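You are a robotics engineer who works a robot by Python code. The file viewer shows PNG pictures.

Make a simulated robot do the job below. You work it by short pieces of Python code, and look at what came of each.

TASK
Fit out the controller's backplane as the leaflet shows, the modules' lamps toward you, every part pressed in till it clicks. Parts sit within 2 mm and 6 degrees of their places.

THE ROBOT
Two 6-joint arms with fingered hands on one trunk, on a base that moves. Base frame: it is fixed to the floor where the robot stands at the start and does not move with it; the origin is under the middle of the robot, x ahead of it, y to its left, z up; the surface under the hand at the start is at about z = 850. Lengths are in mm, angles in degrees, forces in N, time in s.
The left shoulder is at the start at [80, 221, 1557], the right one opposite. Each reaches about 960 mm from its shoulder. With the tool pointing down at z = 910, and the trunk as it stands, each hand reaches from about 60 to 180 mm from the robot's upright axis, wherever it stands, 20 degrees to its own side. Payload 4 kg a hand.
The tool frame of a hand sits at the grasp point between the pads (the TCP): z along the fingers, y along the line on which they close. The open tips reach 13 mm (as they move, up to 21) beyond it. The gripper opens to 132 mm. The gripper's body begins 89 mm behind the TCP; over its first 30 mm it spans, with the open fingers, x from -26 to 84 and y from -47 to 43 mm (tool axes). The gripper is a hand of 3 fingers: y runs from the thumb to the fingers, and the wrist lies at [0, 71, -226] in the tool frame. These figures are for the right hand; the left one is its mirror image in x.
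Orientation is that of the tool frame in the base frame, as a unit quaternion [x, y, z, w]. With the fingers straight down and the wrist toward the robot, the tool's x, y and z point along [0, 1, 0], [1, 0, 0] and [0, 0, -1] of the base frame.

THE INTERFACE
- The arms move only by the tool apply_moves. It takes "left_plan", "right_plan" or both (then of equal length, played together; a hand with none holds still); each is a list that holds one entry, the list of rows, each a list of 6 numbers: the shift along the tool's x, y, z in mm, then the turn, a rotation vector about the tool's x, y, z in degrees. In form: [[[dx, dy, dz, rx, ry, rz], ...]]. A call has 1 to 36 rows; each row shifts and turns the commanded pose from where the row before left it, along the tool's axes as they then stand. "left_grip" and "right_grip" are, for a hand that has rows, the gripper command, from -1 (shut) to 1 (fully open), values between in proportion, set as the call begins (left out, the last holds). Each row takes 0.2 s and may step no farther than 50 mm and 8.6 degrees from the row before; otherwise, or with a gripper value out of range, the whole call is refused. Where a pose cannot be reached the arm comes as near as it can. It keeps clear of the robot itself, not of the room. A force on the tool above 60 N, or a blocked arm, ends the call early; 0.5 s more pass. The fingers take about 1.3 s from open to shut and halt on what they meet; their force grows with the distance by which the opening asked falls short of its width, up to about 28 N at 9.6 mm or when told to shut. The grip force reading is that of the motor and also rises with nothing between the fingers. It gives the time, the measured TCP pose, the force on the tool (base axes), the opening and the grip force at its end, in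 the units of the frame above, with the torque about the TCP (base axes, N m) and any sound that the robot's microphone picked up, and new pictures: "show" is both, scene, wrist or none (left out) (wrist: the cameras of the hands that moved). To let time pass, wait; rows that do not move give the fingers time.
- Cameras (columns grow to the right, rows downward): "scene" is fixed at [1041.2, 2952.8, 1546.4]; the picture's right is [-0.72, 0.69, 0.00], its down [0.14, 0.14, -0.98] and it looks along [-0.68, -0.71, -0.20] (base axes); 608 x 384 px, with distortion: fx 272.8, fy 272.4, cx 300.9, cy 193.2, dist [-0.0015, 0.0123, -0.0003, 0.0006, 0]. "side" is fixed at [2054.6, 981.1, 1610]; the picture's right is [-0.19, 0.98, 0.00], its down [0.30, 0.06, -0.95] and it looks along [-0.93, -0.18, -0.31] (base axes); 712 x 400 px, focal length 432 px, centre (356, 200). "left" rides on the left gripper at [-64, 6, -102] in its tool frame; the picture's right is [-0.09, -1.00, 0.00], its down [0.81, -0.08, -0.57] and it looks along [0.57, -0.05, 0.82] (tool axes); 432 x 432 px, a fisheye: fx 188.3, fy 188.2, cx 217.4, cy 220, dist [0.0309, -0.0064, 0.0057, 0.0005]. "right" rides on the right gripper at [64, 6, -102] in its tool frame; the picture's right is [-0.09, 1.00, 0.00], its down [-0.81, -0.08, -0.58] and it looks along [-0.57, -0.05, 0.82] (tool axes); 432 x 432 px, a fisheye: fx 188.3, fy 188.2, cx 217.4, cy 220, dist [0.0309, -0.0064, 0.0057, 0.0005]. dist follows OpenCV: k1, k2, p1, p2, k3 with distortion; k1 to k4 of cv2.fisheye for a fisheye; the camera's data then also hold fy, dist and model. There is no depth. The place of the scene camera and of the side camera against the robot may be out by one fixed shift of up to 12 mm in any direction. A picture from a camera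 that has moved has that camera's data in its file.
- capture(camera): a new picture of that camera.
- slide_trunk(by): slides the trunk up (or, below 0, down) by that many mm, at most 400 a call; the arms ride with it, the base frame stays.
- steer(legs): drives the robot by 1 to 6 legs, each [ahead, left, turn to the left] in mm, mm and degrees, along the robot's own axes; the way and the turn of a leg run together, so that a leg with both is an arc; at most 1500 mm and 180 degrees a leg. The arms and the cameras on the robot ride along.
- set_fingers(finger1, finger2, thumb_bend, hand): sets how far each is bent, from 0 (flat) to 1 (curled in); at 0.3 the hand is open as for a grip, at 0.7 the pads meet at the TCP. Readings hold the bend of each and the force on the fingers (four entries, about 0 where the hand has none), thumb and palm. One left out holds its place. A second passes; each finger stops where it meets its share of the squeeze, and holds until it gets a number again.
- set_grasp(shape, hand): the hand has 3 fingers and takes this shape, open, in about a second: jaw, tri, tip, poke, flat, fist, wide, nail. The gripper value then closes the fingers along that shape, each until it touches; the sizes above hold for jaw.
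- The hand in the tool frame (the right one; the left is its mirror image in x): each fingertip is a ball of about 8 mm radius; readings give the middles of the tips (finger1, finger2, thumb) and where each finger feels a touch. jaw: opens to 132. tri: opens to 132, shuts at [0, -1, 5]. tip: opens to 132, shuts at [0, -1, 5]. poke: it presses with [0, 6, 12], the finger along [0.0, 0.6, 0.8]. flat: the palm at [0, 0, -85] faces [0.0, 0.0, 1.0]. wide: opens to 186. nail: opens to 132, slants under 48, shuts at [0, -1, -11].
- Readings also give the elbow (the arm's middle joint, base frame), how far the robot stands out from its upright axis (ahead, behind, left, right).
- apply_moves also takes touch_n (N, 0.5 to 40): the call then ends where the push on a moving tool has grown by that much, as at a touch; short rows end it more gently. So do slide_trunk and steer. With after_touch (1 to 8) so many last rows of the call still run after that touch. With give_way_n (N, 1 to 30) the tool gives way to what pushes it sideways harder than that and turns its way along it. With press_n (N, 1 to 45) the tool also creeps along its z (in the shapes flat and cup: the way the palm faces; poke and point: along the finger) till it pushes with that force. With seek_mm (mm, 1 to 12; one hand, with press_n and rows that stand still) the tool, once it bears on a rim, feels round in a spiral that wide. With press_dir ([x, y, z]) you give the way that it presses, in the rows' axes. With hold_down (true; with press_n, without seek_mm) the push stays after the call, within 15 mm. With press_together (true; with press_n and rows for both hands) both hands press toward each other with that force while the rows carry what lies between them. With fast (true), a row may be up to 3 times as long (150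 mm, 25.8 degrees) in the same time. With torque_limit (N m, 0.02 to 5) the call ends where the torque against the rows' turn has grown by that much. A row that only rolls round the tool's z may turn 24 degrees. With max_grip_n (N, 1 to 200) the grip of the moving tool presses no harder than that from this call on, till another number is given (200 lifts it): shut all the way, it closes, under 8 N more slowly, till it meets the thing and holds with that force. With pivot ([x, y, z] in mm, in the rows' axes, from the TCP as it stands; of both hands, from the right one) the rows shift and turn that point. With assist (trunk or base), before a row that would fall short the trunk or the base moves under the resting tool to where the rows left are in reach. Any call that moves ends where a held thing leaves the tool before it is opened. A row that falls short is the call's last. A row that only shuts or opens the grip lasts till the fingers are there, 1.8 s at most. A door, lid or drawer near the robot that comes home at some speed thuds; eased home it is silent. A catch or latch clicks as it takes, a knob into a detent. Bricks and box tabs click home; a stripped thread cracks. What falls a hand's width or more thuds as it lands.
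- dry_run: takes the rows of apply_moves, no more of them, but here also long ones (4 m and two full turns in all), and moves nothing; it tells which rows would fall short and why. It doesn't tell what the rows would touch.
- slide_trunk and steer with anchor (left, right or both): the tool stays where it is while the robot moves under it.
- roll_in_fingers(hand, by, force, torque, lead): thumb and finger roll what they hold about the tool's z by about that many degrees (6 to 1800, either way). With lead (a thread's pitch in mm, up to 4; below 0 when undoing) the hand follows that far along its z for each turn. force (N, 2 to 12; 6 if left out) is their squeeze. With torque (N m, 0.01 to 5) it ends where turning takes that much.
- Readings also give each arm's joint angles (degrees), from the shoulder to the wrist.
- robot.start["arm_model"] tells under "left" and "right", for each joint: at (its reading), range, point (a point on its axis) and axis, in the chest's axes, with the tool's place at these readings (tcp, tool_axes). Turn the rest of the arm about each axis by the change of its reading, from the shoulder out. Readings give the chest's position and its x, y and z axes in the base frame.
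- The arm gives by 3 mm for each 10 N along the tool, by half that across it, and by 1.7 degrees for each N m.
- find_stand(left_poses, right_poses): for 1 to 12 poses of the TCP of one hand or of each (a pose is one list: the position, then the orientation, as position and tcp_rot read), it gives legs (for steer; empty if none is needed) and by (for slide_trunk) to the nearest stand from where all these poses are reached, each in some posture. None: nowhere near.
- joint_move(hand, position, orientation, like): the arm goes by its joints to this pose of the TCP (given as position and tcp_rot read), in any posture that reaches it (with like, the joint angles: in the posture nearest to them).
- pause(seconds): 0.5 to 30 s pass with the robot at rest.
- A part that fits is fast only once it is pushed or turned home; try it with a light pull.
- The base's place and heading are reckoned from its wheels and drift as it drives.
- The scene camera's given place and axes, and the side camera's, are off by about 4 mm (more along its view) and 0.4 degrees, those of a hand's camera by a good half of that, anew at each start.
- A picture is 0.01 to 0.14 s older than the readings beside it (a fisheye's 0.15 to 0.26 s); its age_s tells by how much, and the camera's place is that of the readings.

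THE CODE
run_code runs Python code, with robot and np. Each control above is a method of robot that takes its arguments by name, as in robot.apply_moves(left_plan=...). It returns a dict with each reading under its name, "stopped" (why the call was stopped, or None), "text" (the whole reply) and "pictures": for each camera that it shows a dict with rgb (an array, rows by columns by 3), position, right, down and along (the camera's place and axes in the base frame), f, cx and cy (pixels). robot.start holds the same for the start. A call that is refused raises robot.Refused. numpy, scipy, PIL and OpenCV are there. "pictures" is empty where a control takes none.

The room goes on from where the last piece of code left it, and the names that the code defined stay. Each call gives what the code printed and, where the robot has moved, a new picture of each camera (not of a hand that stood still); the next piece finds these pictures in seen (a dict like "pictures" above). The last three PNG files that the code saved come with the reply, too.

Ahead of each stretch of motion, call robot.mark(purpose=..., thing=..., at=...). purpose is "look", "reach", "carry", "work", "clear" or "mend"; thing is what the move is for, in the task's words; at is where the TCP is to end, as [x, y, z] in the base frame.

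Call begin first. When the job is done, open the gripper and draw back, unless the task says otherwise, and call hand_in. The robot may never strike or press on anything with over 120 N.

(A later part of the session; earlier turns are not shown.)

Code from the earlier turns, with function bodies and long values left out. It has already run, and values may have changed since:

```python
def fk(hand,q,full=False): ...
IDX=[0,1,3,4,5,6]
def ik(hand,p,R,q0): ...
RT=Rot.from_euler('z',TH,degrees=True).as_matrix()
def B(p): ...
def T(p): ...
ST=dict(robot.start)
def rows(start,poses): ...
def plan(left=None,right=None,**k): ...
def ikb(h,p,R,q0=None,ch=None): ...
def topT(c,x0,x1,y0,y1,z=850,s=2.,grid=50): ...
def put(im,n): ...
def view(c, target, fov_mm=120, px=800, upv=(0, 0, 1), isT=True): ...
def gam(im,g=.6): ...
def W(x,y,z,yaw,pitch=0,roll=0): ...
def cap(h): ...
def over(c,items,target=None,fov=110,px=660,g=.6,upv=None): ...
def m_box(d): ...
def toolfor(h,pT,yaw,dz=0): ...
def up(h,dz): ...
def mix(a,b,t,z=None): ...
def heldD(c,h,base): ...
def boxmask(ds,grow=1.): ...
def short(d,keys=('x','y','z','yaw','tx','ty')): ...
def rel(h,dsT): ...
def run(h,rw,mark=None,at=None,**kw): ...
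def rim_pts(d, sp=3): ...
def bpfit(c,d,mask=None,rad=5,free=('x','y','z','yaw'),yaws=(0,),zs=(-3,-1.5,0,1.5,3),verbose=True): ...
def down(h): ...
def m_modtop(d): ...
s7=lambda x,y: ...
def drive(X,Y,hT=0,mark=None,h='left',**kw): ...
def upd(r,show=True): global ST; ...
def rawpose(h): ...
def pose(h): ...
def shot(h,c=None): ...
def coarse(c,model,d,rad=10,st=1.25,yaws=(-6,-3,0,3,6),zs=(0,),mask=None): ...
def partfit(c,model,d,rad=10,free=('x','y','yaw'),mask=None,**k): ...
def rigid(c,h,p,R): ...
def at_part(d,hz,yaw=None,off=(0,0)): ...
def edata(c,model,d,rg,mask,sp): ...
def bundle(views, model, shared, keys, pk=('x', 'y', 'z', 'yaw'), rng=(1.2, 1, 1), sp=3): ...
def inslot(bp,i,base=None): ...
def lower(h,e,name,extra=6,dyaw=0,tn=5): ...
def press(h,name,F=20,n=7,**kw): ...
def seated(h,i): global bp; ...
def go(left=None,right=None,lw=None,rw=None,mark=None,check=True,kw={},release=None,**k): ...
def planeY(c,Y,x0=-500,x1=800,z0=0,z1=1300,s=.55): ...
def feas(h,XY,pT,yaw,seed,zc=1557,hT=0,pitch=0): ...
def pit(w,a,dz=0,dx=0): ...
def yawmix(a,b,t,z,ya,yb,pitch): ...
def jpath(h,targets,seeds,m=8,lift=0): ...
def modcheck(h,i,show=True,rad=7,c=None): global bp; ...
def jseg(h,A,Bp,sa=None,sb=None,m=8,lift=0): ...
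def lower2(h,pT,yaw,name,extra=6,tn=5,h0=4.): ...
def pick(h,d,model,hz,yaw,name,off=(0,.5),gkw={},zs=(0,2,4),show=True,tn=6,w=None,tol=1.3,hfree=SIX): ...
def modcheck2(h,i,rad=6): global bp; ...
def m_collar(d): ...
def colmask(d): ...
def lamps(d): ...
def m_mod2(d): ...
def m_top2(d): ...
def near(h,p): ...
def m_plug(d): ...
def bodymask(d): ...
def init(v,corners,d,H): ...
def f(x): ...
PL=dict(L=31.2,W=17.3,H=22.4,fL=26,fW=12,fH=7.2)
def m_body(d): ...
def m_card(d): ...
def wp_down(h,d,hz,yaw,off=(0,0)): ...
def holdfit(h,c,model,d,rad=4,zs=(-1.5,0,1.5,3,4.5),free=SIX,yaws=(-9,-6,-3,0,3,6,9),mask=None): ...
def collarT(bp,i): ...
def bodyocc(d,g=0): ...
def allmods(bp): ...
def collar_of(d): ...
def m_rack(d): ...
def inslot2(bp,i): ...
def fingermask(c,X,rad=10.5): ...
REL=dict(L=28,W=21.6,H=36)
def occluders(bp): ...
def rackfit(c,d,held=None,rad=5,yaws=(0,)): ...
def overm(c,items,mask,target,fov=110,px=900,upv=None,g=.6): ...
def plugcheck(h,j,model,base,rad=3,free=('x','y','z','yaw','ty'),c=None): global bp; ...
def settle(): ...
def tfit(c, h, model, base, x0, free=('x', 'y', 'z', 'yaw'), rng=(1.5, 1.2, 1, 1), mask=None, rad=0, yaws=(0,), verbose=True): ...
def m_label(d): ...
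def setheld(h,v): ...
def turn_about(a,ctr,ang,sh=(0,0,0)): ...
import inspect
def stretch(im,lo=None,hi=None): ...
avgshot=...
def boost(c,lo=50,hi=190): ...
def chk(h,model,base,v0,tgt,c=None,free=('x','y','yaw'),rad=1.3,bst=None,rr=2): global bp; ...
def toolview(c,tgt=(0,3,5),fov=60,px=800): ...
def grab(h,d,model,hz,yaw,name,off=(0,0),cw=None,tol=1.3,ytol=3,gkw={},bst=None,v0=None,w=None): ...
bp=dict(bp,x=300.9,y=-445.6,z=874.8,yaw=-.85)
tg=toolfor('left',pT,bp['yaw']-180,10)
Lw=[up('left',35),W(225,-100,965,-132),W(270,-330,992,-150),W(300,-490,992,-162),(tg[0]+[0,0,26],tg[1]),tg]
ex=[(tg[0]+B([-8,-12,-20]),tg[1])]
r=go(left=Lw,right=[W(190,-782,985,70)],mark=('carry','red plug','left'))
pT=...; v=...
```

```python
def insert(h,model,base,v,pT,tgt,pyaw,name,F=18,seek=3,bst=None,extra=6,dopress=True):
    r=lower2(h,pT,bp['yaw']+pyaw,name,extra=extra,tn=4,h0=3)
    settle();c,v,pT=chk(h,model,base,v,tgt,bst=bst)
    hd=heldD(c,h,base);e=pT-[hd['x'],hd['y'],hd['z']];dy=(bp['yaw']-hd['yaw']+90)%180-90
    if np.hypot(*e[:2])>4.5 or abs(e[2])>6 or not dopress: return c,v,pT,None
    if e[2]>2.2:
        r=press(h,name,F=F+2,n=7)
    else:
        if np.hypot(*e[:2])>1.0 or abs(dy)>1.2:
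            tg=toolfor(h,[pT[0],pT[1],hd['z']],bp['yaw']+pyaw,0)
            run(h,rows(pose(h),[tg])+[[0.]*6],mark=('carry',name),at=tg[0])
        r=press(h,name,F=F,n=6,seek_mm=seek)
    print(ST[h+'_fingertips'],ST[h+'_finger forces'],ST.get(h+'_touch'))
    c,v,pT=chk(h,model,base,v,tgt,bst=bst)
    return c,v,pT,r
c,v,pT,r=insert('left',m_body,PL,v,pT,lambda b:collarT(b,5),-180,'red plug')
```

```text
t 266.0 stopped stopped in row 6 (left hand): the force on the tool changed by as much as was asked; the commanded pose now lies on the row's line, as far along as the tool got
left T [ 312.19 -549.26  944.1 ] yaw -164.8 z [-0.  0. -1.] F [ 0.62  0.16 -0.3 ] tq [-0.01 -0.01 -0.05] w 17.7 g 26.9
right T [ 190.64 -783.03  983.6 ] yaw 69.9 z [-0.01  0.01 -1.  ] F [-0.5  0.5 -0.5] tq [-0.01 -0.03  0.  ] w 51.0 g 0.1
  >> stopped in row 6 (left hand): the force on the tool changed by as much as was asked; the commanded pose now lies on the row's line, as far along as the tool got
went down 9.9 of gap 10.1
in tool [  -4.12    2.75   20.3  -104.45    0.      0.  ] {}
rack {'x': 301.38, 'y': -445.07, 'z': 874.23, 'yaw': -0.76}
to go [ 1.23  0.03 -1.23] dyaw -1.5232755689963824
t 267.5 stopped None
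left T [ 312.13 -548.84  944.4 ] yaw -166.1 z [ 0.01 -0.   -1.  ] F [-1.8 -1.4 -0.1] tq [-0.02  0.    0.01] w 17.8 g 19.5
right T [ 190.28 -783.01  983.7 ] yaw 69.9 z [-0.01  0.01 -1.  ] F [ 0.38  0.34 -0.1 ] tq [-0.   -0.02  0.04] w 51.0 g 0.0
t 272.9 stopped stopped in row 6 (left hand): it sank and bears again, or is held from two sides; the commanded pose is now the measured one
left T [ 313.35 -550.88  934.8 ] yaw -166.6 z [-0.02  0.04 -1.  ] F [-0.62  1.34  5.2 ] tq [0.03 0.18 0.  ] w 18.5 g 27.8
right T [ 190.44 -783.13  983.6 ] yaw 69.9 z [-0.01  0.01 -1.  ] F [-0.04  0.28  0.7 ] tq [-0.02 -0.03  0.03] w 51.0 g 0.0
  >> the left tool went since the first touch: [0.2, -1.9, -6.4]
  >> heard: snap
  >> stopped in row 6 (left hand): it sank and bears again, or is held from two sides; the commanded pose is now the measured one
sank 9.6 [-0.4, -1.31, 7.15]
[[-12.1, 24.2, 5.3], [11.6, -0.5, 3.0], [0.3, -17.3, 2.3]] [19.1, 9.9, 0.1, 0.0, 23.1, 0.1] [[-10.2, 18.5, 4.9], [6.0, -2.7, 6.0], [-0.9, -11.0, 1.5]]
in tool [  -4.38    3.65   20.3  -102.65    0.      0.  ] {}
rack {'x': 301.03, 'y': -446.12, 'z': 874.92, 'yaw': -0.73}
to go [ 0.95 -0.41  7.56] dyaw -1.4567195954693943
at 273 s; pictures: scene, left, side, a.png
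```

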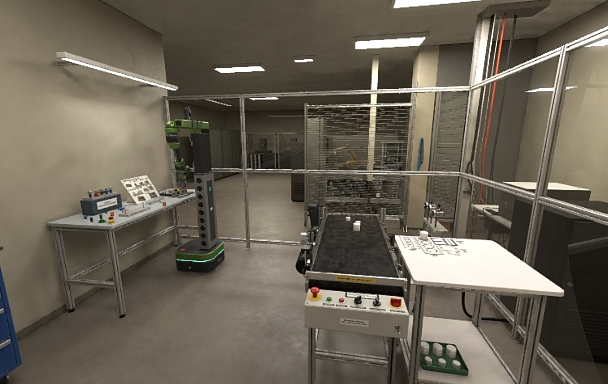

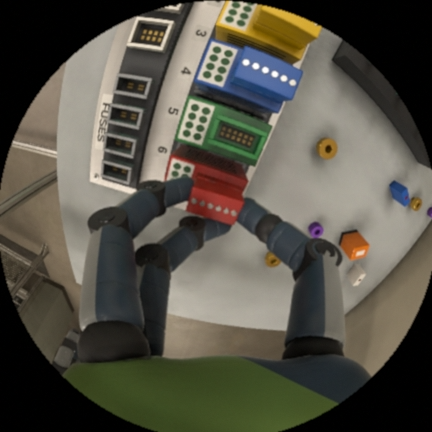

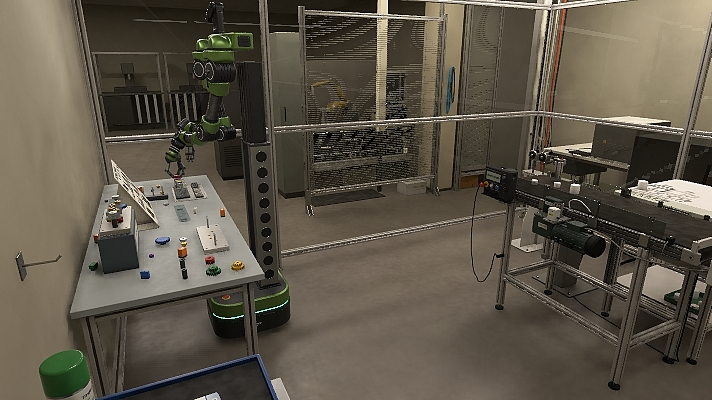

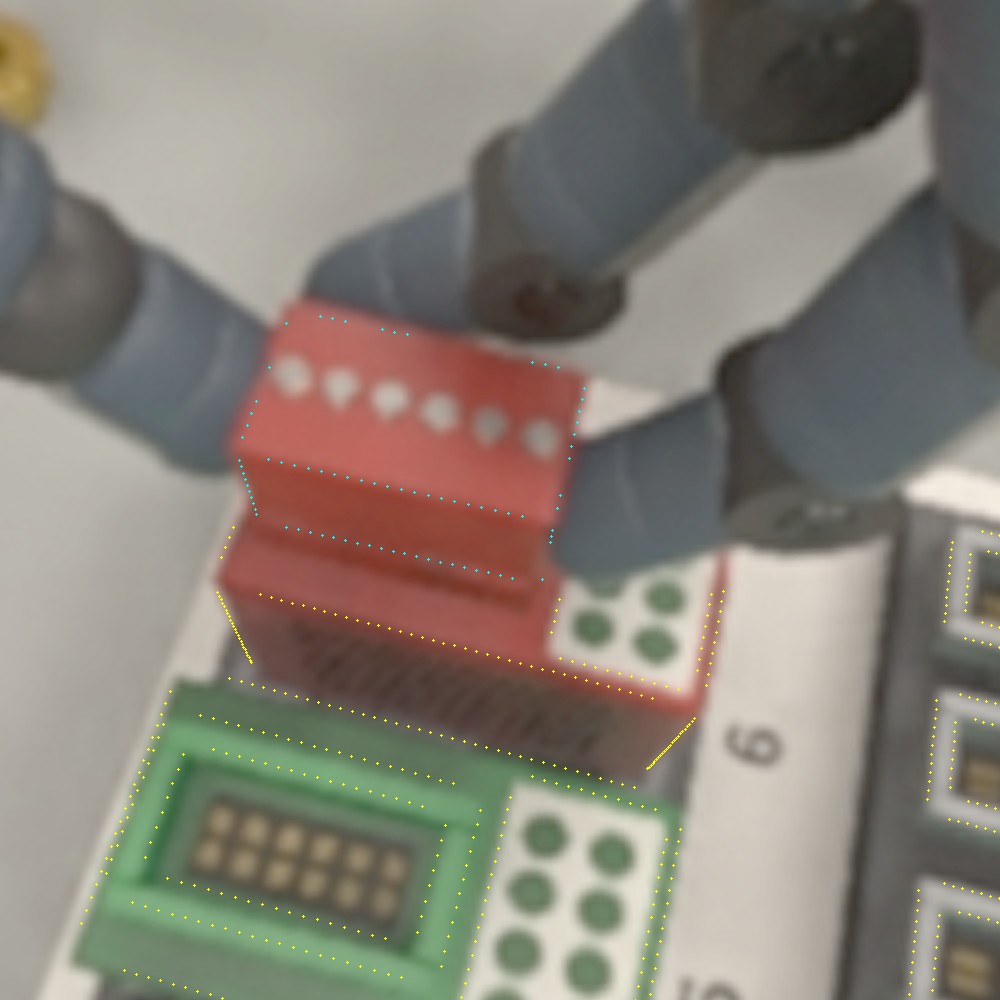

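```python
PLUGS=[0,1,2,3,5]
def avgcap(n,k=8):
    cs=[cap(n) for _ in range(k)];c=dict(cs[-1]);c['rgb']=np.mean([q['rgb'] for q in cs],0).round().astype(np.uint8);return c
cS=avgcap('side');cC=avgcap('scene')
put(gam(view(cS,[620,470,930],520,1100)['rgb'],.6),'a.png')
put(gam(view(cC,[600,430,930],700,1000)['rgb'],.6),'b.png')
print(T(cS['position']),T(cC['position']))
print(ST['trunk travel left (down, up)'],ST['stands out'])
print(robot.start['arm_model']['left'])
```

```text
[ 445.16 2232.88 1610.  ] [-1740.7   2602.52  1546.4 ]
[-810.0, 30.0] [382.0, 290.0, 312.0, 558.0]
{'at': [0.0, 38.74, 0.0, 37.35, -0.01, -115.92, -0.01], 'range': [[-107.0, 107.0], [-66.0, 124.0], [0.0, 0.0], [2.0, 147.0], [-164.0, 164.0], [-115.0, 115.0], [-172.0, 172.0]], 'point': [[74.2, 220.3, 104.1], [74.5, 220.3, 0.5], [145.2, 220.3, -87.0], [339.7, 220.4, -267.3], [437.1, 220.4, -330.1], [663.0, 220.4, -385.2], [618.4, 220.5, -439.1]], 'axis': [[-0.0035, -0.0003, 1.0], [0.0, -1.0, -0.0003], [0.0, 0.0, 0.0], [0.0, -1.0, -0.0003], [-0.9715, -0.0001, 0.2369], [0.0, -1.0, -0.0004], [0.6377, -0.0003, 0.7703]], 'slides': [False, False, False, False, False, False, False], 'tcp': [593.8, 220.5, -611.3], 'tool_axes': [[0.0001, 1.0, 0.0003], [1.0, -0.0001, 0.0066], [0.0066, 0.0003, -1.0]]}
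at 273 s; pictures: a.png, b.png
```

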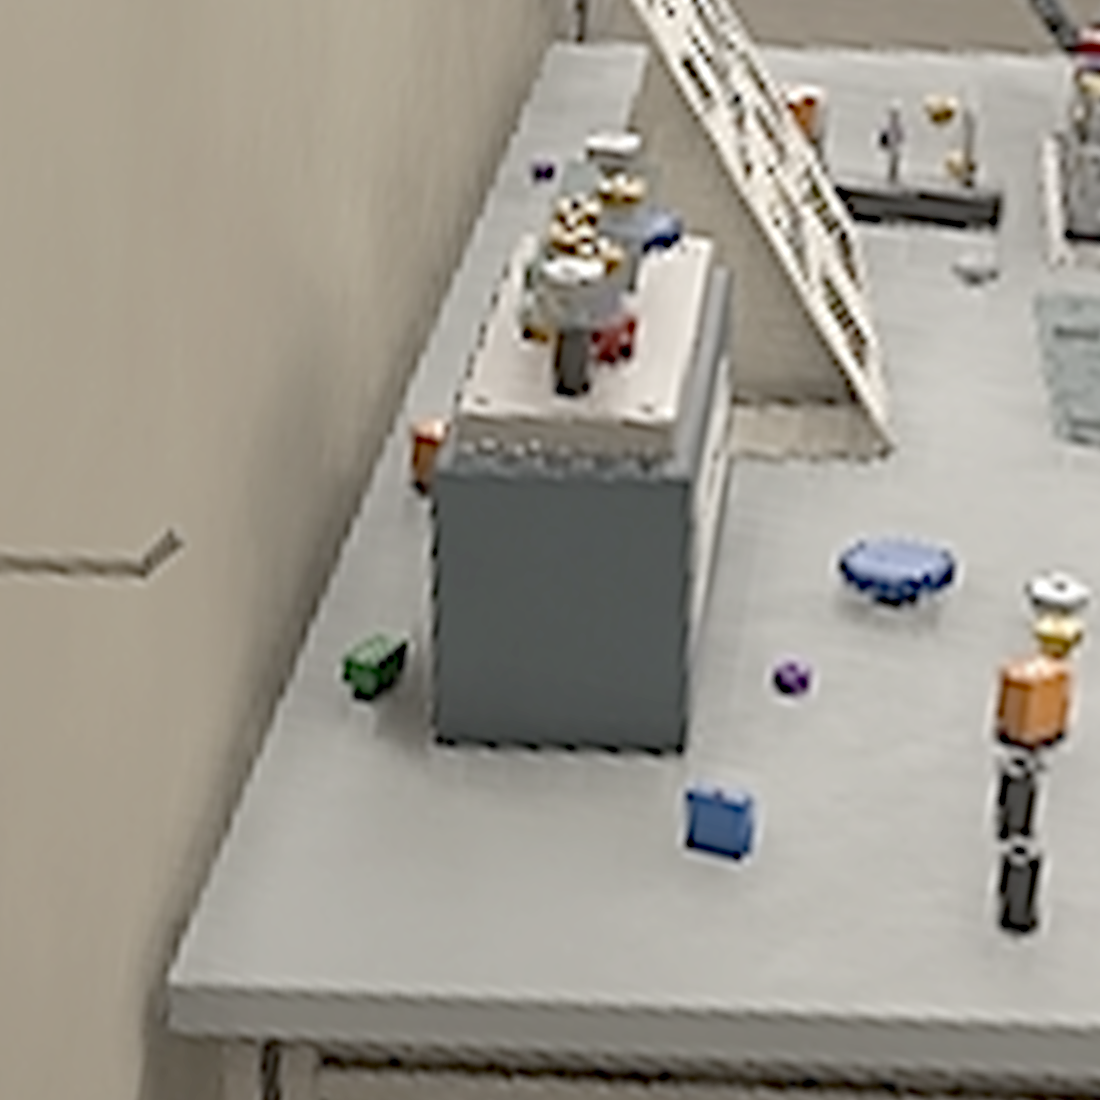

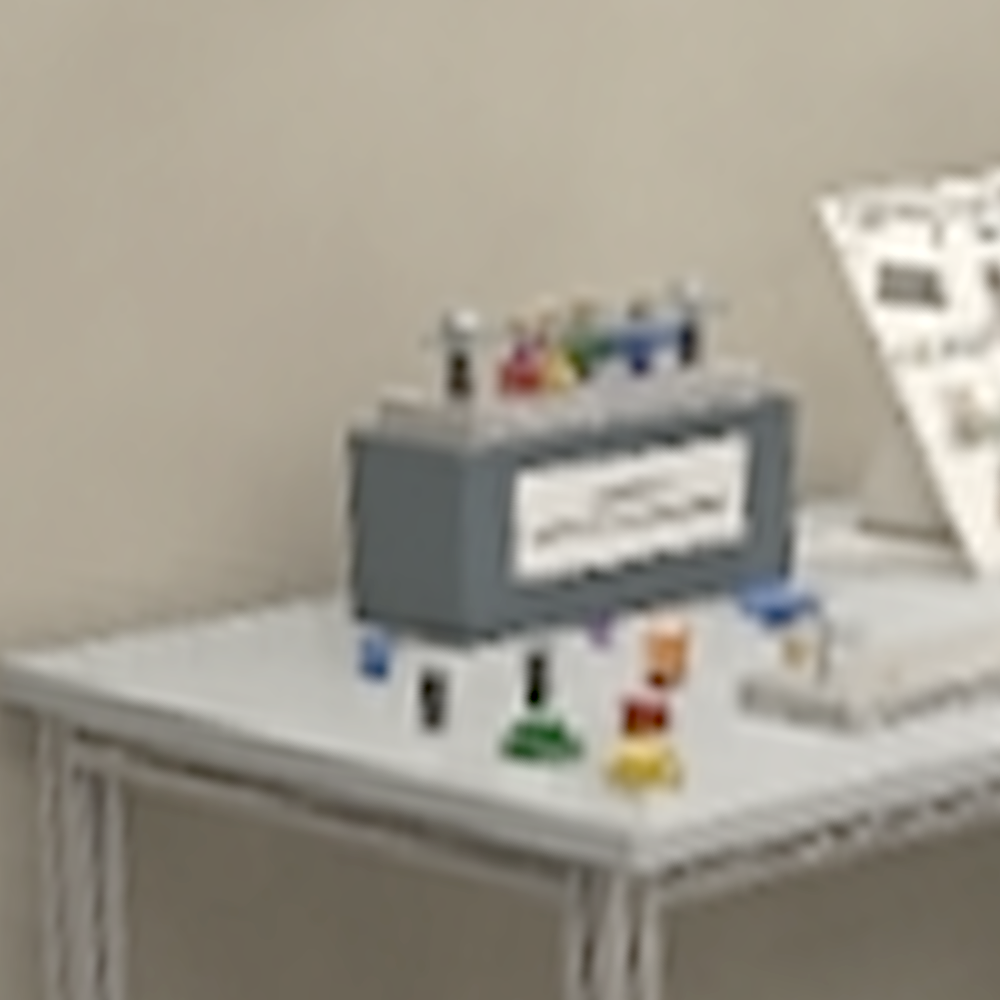

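```python
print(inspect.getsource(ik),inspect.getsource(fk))
def ikT(h,st,w,seed):
    p=T(w[0])-np.array(st);R=RT.T@w[1]
    q,e=ik(h,p,R,seed);return q,e
ql=np.array(ST['left_joint angles']);qr=np.array(ST['right_joint angles']);print(ql,qr)
sl=[0,30,0,70,-30,-80,-90];sr=[0,30,0,70,30,-80,90]
for st in [(130,400,1557),(160,400,1557),(130,400,1480),(160,400,1480),(100,400,1450),(160,450,1500),(160,340,1500)]:
    print(st)
    for nm,h,w,s in [('hook','left',W(690,455,870,-90,0,-60),sl),('hook45','left',W(690,455,870,-90,0,-45),sl),('out','left',W(690,620,870,-90,0,-60),sl),('grasp','left',W(690,620,871,-106,8,0),sl),('R4','right',W(704,180,880,90,10,17),qr)]:
        q,e=ikT(h,st,w,s);print('   ',nm,int(e),np.round(q[IDX]))
```

```text
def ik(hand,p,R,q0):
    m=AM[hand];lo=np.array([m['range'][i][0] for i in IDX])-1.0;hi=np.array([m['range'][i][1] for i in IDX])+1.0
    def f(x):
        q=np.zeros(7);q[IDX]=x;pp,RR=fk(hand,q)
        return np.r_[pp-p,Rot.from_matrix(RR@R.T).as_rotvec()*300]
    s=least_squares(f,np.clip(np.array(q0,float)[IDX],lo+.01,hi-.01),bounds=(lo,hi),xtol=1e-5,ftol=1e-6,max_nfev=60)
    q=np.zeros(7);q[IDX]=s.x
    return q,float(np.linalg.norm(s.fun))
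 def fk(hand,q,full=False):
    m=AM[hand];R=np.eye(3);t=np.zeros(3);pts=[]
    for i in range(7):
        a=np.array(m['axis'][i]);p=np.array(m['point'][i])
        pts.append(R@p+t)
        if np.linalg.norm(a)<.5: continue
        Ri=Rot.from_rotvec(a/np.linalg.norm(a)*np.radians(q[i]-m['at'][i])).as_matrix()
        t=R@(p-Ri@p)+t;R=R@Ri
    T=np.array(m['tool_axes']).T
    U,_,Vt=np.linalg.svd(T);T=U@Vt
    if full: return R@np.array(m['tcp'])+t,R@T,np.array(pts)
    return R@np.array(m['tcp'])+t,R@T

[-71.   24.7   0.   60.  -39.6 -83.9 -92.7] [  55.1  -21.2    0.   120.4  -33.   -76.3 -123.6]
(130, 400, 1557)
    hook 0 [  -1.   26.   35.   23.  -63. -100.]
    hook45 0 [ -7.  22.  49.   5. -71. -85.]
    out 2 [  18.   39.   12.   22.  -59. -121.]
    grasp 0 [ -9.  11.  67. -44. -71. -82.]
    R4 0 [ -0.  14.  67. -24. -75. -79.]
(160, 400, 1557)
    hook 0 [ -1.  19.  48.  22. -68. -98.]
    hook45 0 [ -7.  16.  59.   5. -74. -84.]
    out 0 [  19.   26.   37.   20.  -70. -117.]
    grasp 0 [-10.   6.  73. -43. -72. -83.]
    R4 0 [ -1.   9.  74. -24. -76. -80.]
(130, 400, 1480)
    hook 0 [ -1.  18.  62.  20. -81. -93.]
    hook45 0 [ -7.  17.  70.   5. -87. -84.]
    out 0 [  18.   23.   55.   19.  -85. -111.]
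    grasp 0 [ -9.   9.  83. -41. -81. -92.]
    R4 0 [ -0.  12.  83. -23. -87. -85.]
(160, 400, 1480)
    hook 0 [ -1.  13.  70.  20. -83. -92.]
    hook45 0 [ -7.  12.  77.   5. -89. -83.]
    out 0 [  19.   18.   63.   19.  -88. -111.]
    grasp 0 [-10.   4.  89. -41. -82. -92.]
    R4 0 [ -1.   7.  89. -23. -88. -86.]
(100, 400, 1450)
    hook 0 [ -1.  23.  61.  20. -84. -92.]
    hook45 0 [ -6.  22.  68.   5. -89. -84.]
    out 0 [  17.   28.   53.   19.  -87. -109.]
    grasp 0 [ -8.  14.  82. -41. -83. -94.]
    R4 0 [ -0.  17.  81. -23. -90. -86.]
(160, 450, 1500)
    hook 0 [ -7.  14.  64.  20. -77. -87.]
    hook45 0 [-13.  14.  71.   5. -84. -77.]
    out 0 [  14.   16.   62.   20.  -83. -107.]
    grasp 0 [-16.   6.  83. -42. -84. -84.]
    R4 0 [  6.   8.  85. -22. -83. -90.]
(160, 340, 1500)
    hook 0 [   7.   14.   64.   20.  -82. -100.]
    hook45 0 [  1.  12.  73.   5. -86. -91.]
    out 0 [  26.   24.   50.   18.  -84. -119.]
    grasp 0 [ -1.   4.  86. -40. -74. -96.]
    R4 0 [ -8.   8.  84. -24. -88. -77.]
at 273 s; pictures: none, as the robot has not moved
```

```python
r=go(left=[up('left',34)],lw=50,release='left',mark=('clear','red plug'),step=15)
Lw=[W(300,-400,1005,-150),W(295,-95,1010,-90)];Rw=[W(215,-720,1000,75),W(260,-560,1010,90)]
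r=go(left=Lw,right=Rw,mark=('reach','green plug','left'))
if r:
    r=drive(160,400,0,mark=('reach','green plug'))
    settle();cl=avgshot('left');cr=avgshot('right')
    put(gam(view(cr,[690,170,870],300,900)['rgb']),'a.png')
```

```text
t 275.3 stopped None
left T [ 313.35 -548.38  972.1 ] yaw -166.6 z [-0.02  0.03 -1.  ] F [ 0.5  0.  -0.8] tq [-0.04  0.    0.  ] w 50.0 g 0.1
right T [ 190.48 -782.91  983.8 ] yaw 69.9 z [-0.01  0.01 -1.  ] F [ 0.12  0.16 -0.2 ] tq [0.01 0.04 0.  ] w 51.0 g 0.1
NOT MOVED right hand would fall short: row 4, 5, 6, 7, 8, 9, 10, 11, 12, 13 (row 4: the arm would meet the robot's body; short by 20.0 mm and 1.0 degrees; no clear posture reaches the last pose from here; it does with the base 141.0 mm ahead and 141.0 to the left; with assist the robot looks for a place from which the rows are in reach)
left fingertips at the last pose, as now bent (base frame): [[65.0, -303.0, 1006.0], [81.0, -322.0, 1006.0], [126.0, -273.0, 1007.0]]
right fingertips at the last pose, as now bent (base frame): [[-272.0, -514.0, 1006.0], [-257.0, -532.0, 1006.0], [-318.0, -563.0, 1007.0]]
at 275 s; pictures: scene, left, side
```

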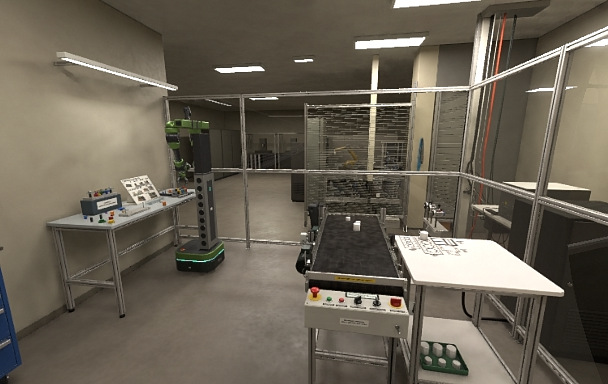

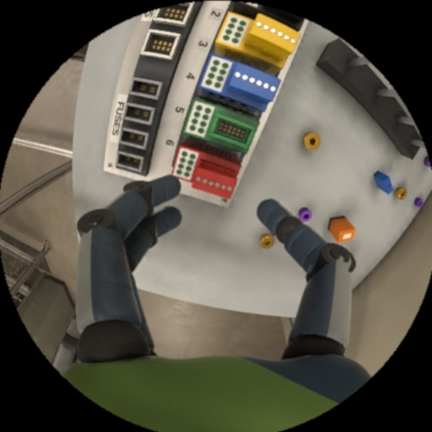

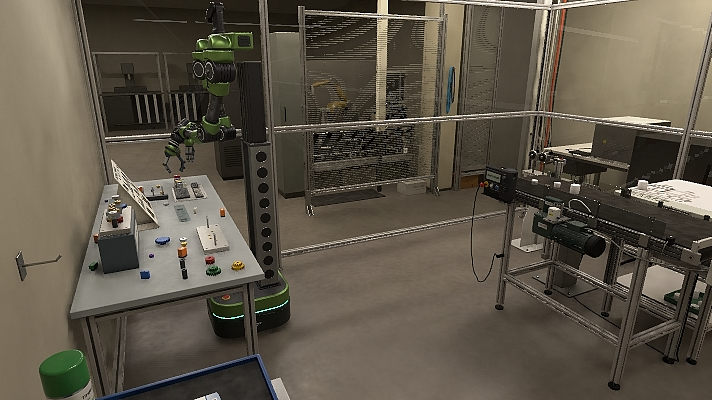

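```python
for Rw in ([W(270,-740,1000,72),W(310,-600,1010,75)],[W(280,-750,1000,72),W(320,-620,1020,80)],[W(300,-700,1020,80)],[W(270,-740,1000,72),W(330,-570,1030,85)]):
    pl=plan(left=Lw,right=Rw);t=robot.dry_run(**pl)['text'];q,e=ikb('right',*Rw[-1]);print(T(Rw[-1][0]),q.round(),t.split('\n')[0][:150])
```

```text
[ 310. -600. 1010.] [   3.  -19.    0.  123.  -42. -108.  -90.] every row is in reach
[ 320. -620. 1020.] [   7.  -18.    0.  123.  -42. -104.  -98.] every row is in reach
[ 300. -700. 1020.] [  25.  -17.    0.  123.  -39.  -93. -112.] every row is in reach
[ 330. -570. 1030.] [  -4.  -17.    0.  125.  -42. -109.  -95.] every row is in reach
at 275 s; pictures: scene, side
```

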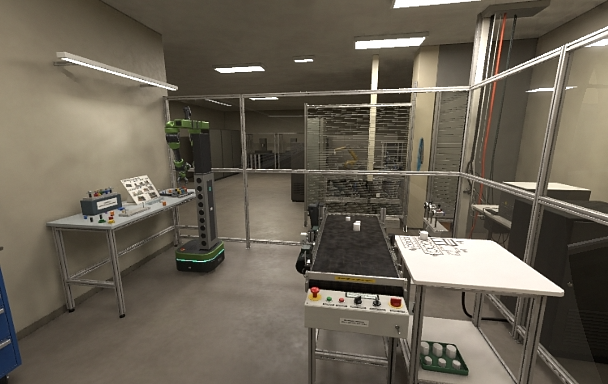

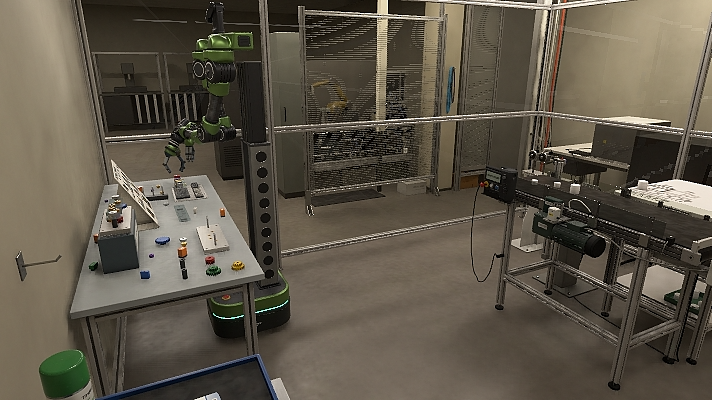

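```python
Rw=[W(270,-740,1000,72),W(330,-570,1030,85)]
r=go(left=Lw,right=Rw,mark=('reach','green plug','left'))
if r:
    r=drive(160,400,0,mark=('reach','green plug'))
    settle();cl=avgshot('left');cr=avgshot('right')
    put(gam(view(cr,[690,170,870],300,900)['rgb']),'a.png')
```

```text
t 279.1 stopped None
left T [ 296.85  -92.82 1011.  ] yaw -90.2 z [ 0.    0.01 -1.  ] F [-0.18 -0.74 -0.6 ] tq [-0.02 -0.03 -0.01] w 50.0 g 0.0
right T [ 329.93 -566.78 1030.4 ] yaw 85.0 z [-0.  0. -1.] F [0.76 0.18 1.2 ] tq [ 0.02 -0.   -0.02] w 51.0 g 0.0
t 283.7 stopped None
left T [ 456.18  637.84 1011.8 ] yaw -89.5 z [-0.  0. -1.] F [-0.5  0.5 -0.1] tq [ 0.01 -0.01  0.03] w 50.0 g 0.0
right T [ 494.6  164.  1031. ] yaw 85.6 z [-0.   -0.01 -1.  ] F [-0.92  0.44 -0.2 ] tq [-0.03 -0.    0.01] w 51.0 g 0.2
robot [159.58 429.49   0.7 ]
at 284 s; pictures: scene, right, left, side, a.png
```

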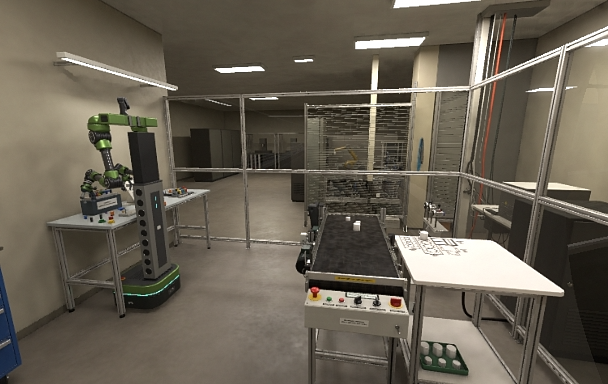

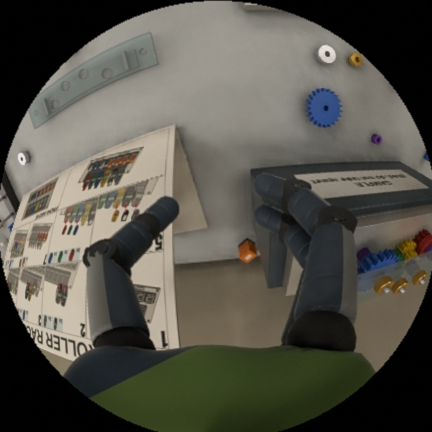

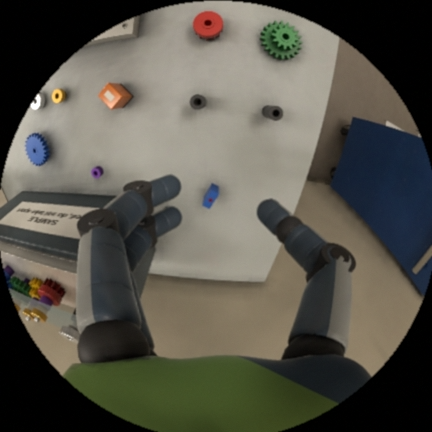

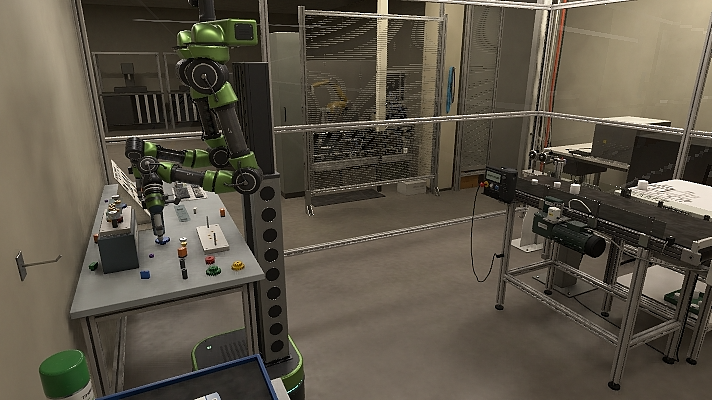

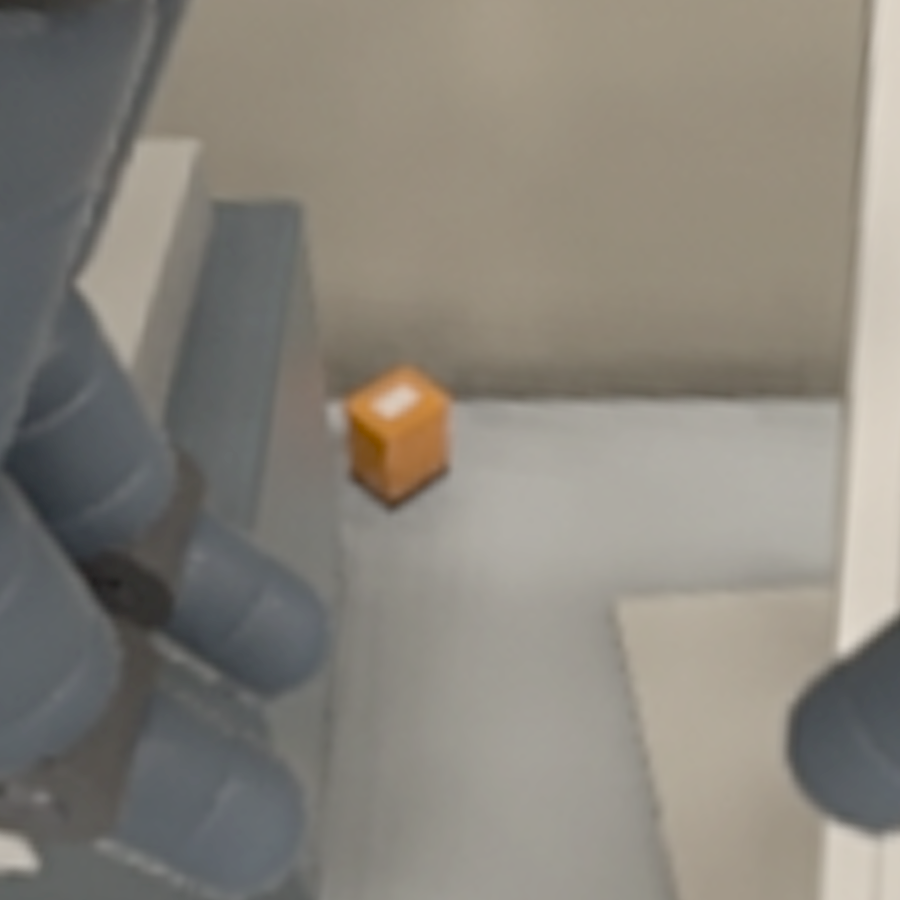

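```python
put(gam(topT(cr,420,800,20,400,z=850,s=2.6)),'a.png')
put(gam(topT(cl,330,800,380,800,z=850,s=2.2)),'b.png')
R4=partfit(cr,m_box,dict(REL,x=690,y=185,z=850,yaw=-40),16,yaws=(-15,-10,-5,0,5,10,15))
put(over(cr,[(m_box,R4)],fov=110,upv=(0,0,1)),'c.png')
```

```text
fit {'x': 696.92, 'y': 187.11, 'z': 850.0, 'yaw': -49.98}
at 284 s; pictures: a.png, b.png, c.png
```

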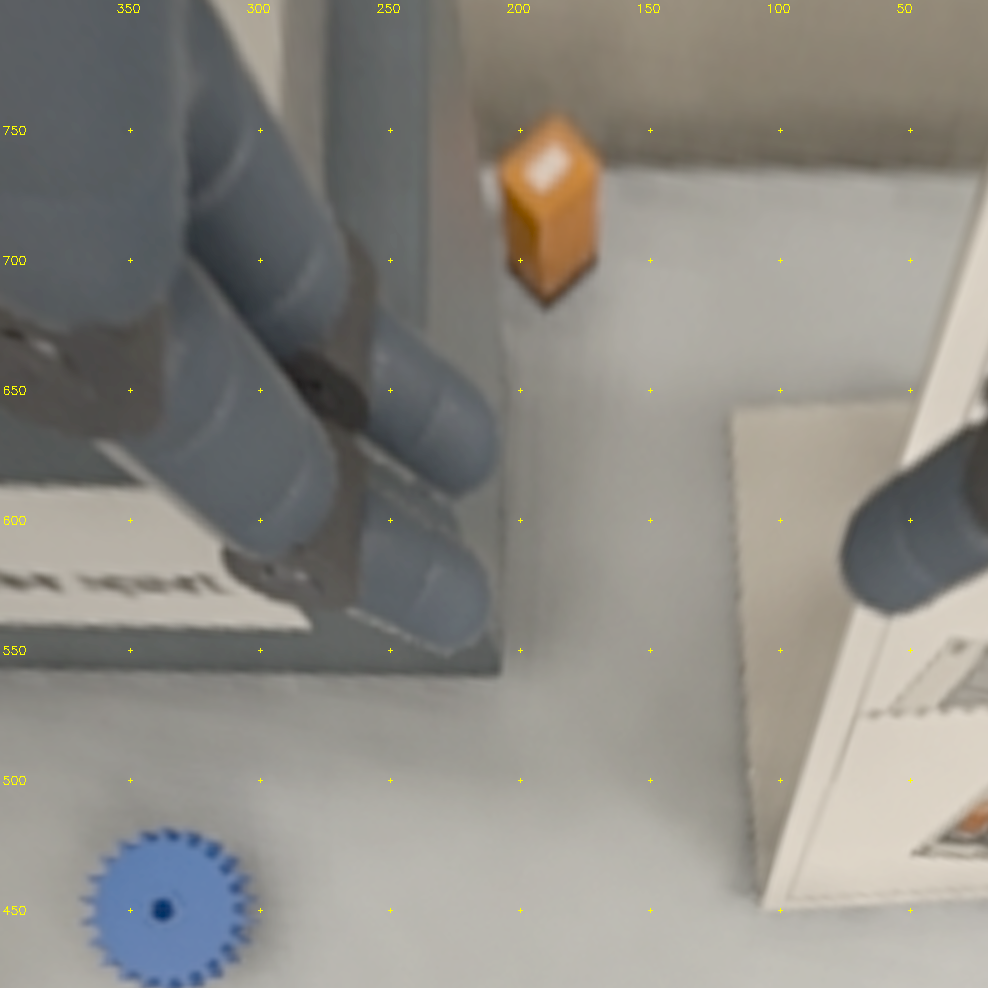

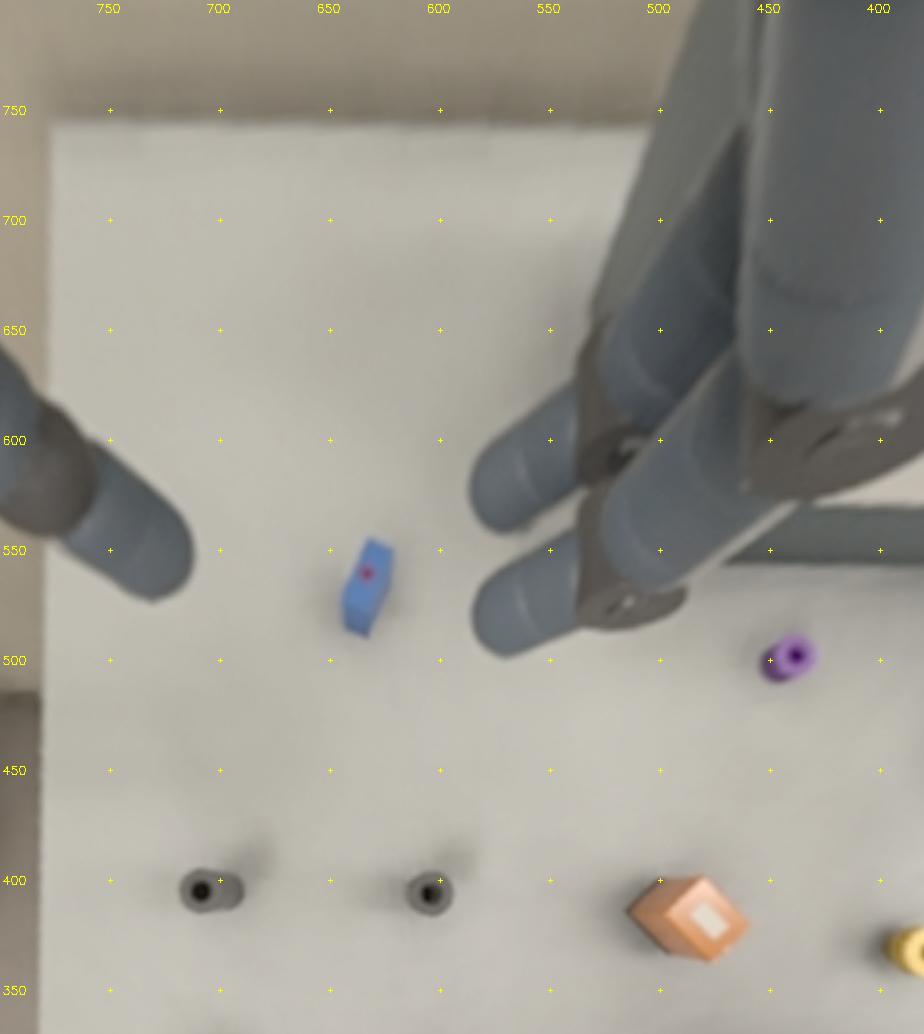

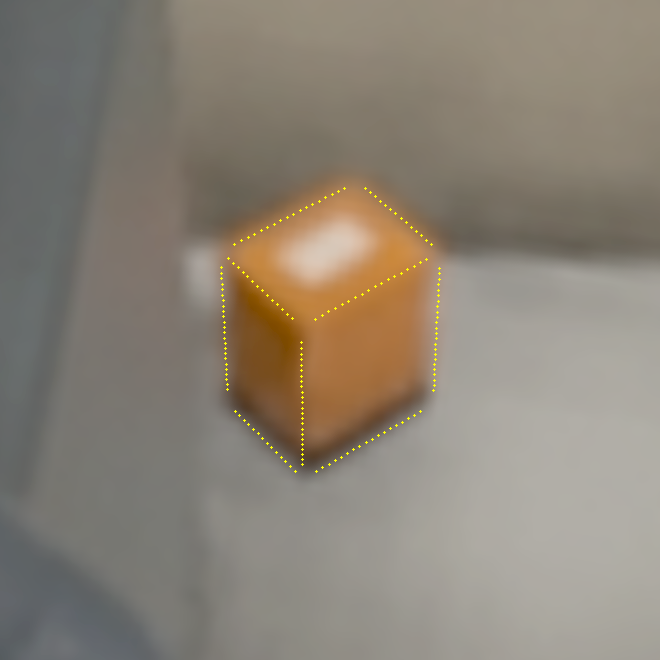

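```python
put(gam(topT(cl,400,1100,900,1900,z=0,s=1.0,grid=100)),'a.png')
cS=avgcap('side');cC=avgcap('scene')
put(gam(topT(cC,300,1100,400,2000,z=0,s=.7,grid=100)),'b.png')
put(gam(view(cS,[470,500,1150],800,1100)['rgb'],.6),'c.png')
```

```text
at 284 s; pictures: a.png, b.png, c.png
```

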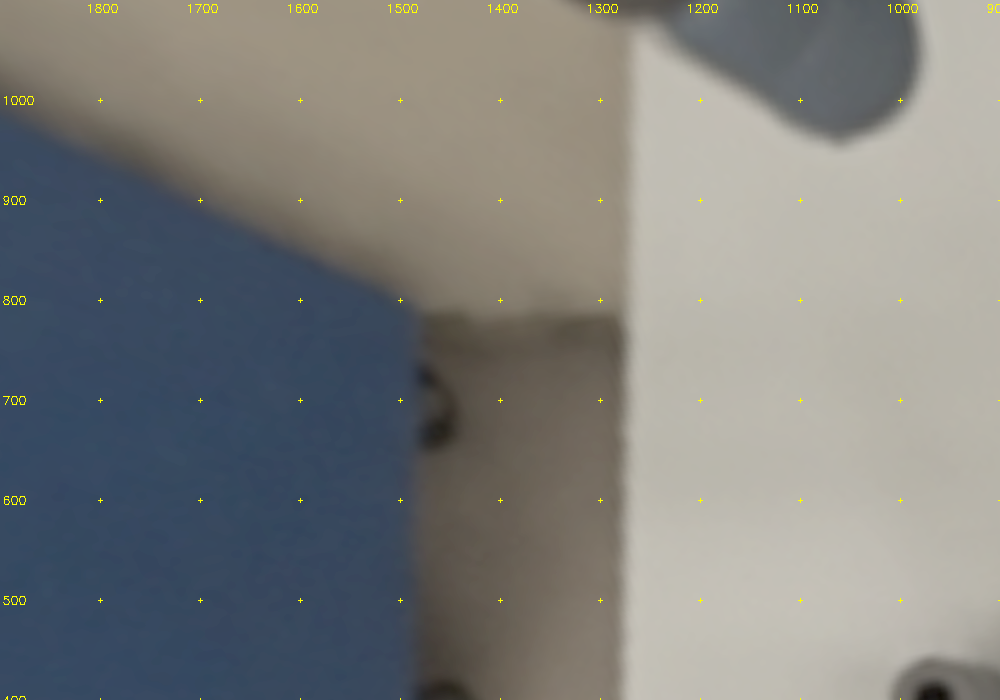

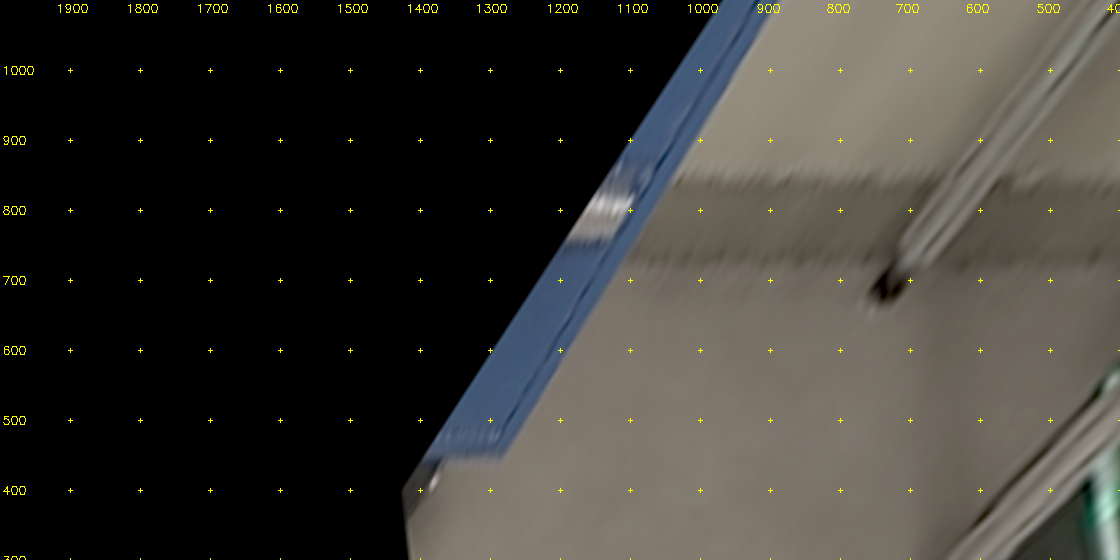

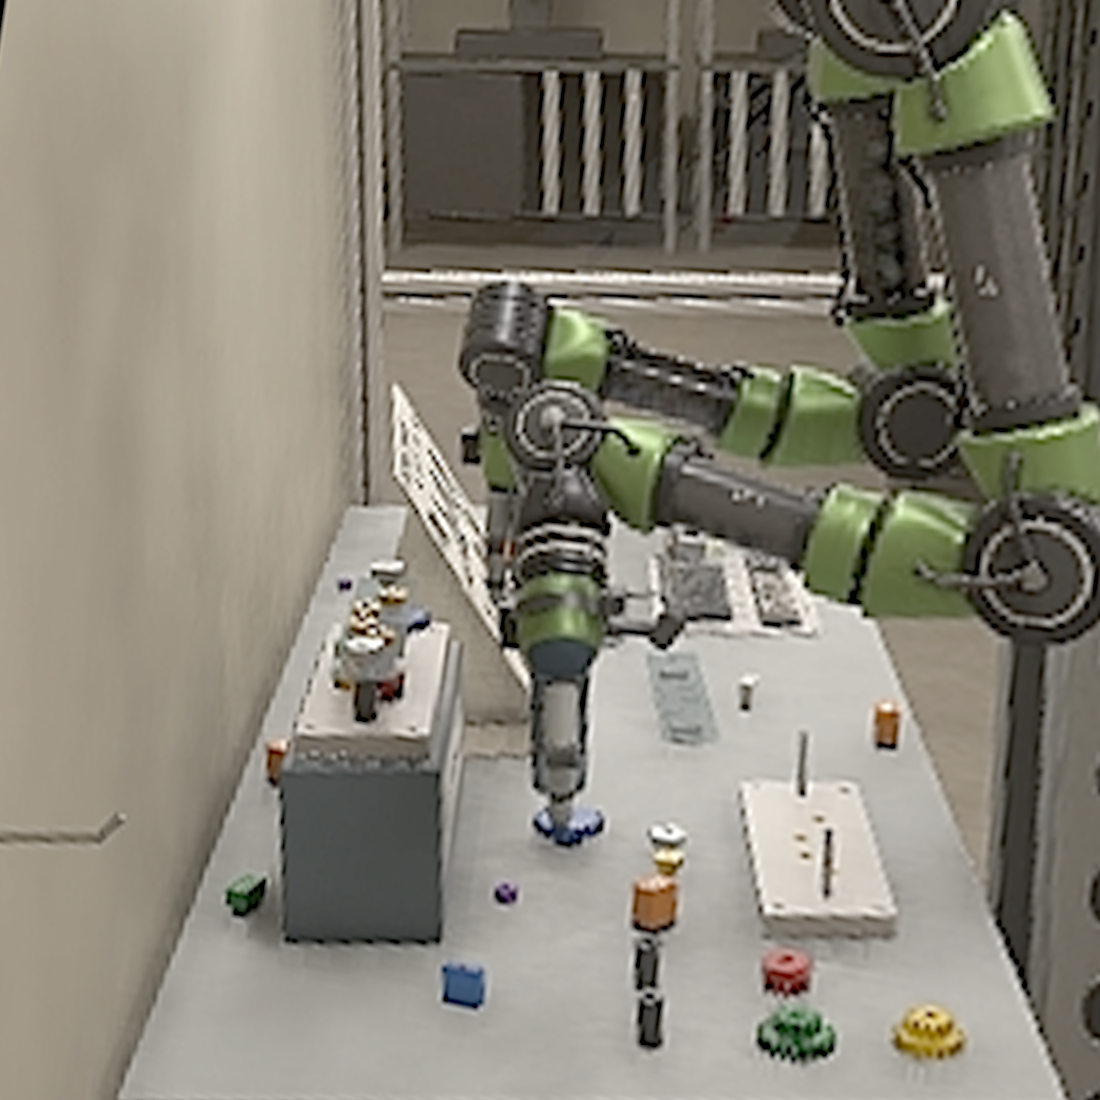

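```python
Lw=[W(580,630,985,-90,0,-22),W(698,585,920,-90,0,-50)]
r=go(left=Lw,lw=36,mark=('reach','green plug'),step=35)
if r:
    settle();cl=avgshot('left',5)
    put(gam(view(cl,[685,470,865],200,900)['rgb']),'a.png')
    put(gam(topT(cl,560,800,380,640,z=850,s=3.5)),'b.png')
```

```text
t 286.7 stopped None
left T [696.99 583.45 918.7 ] yaw -89.8 z [ 0.   -0.76 -0.65] F [ 0.3 -0.6  0.1] tq [0.03 0.03 0.02] w 35.6 g 0.1
right T [ 494.64  162.72 1030.8 ] yaw 85.6 z [-0.   -0.01 -1.  ] F [ 0.58 -0.06  0.1 ] tq [0.01 0.01 0.  ] w 51.0 g 0.1
at 287 s; pictures: scene, left, side, a.png, b.png
```

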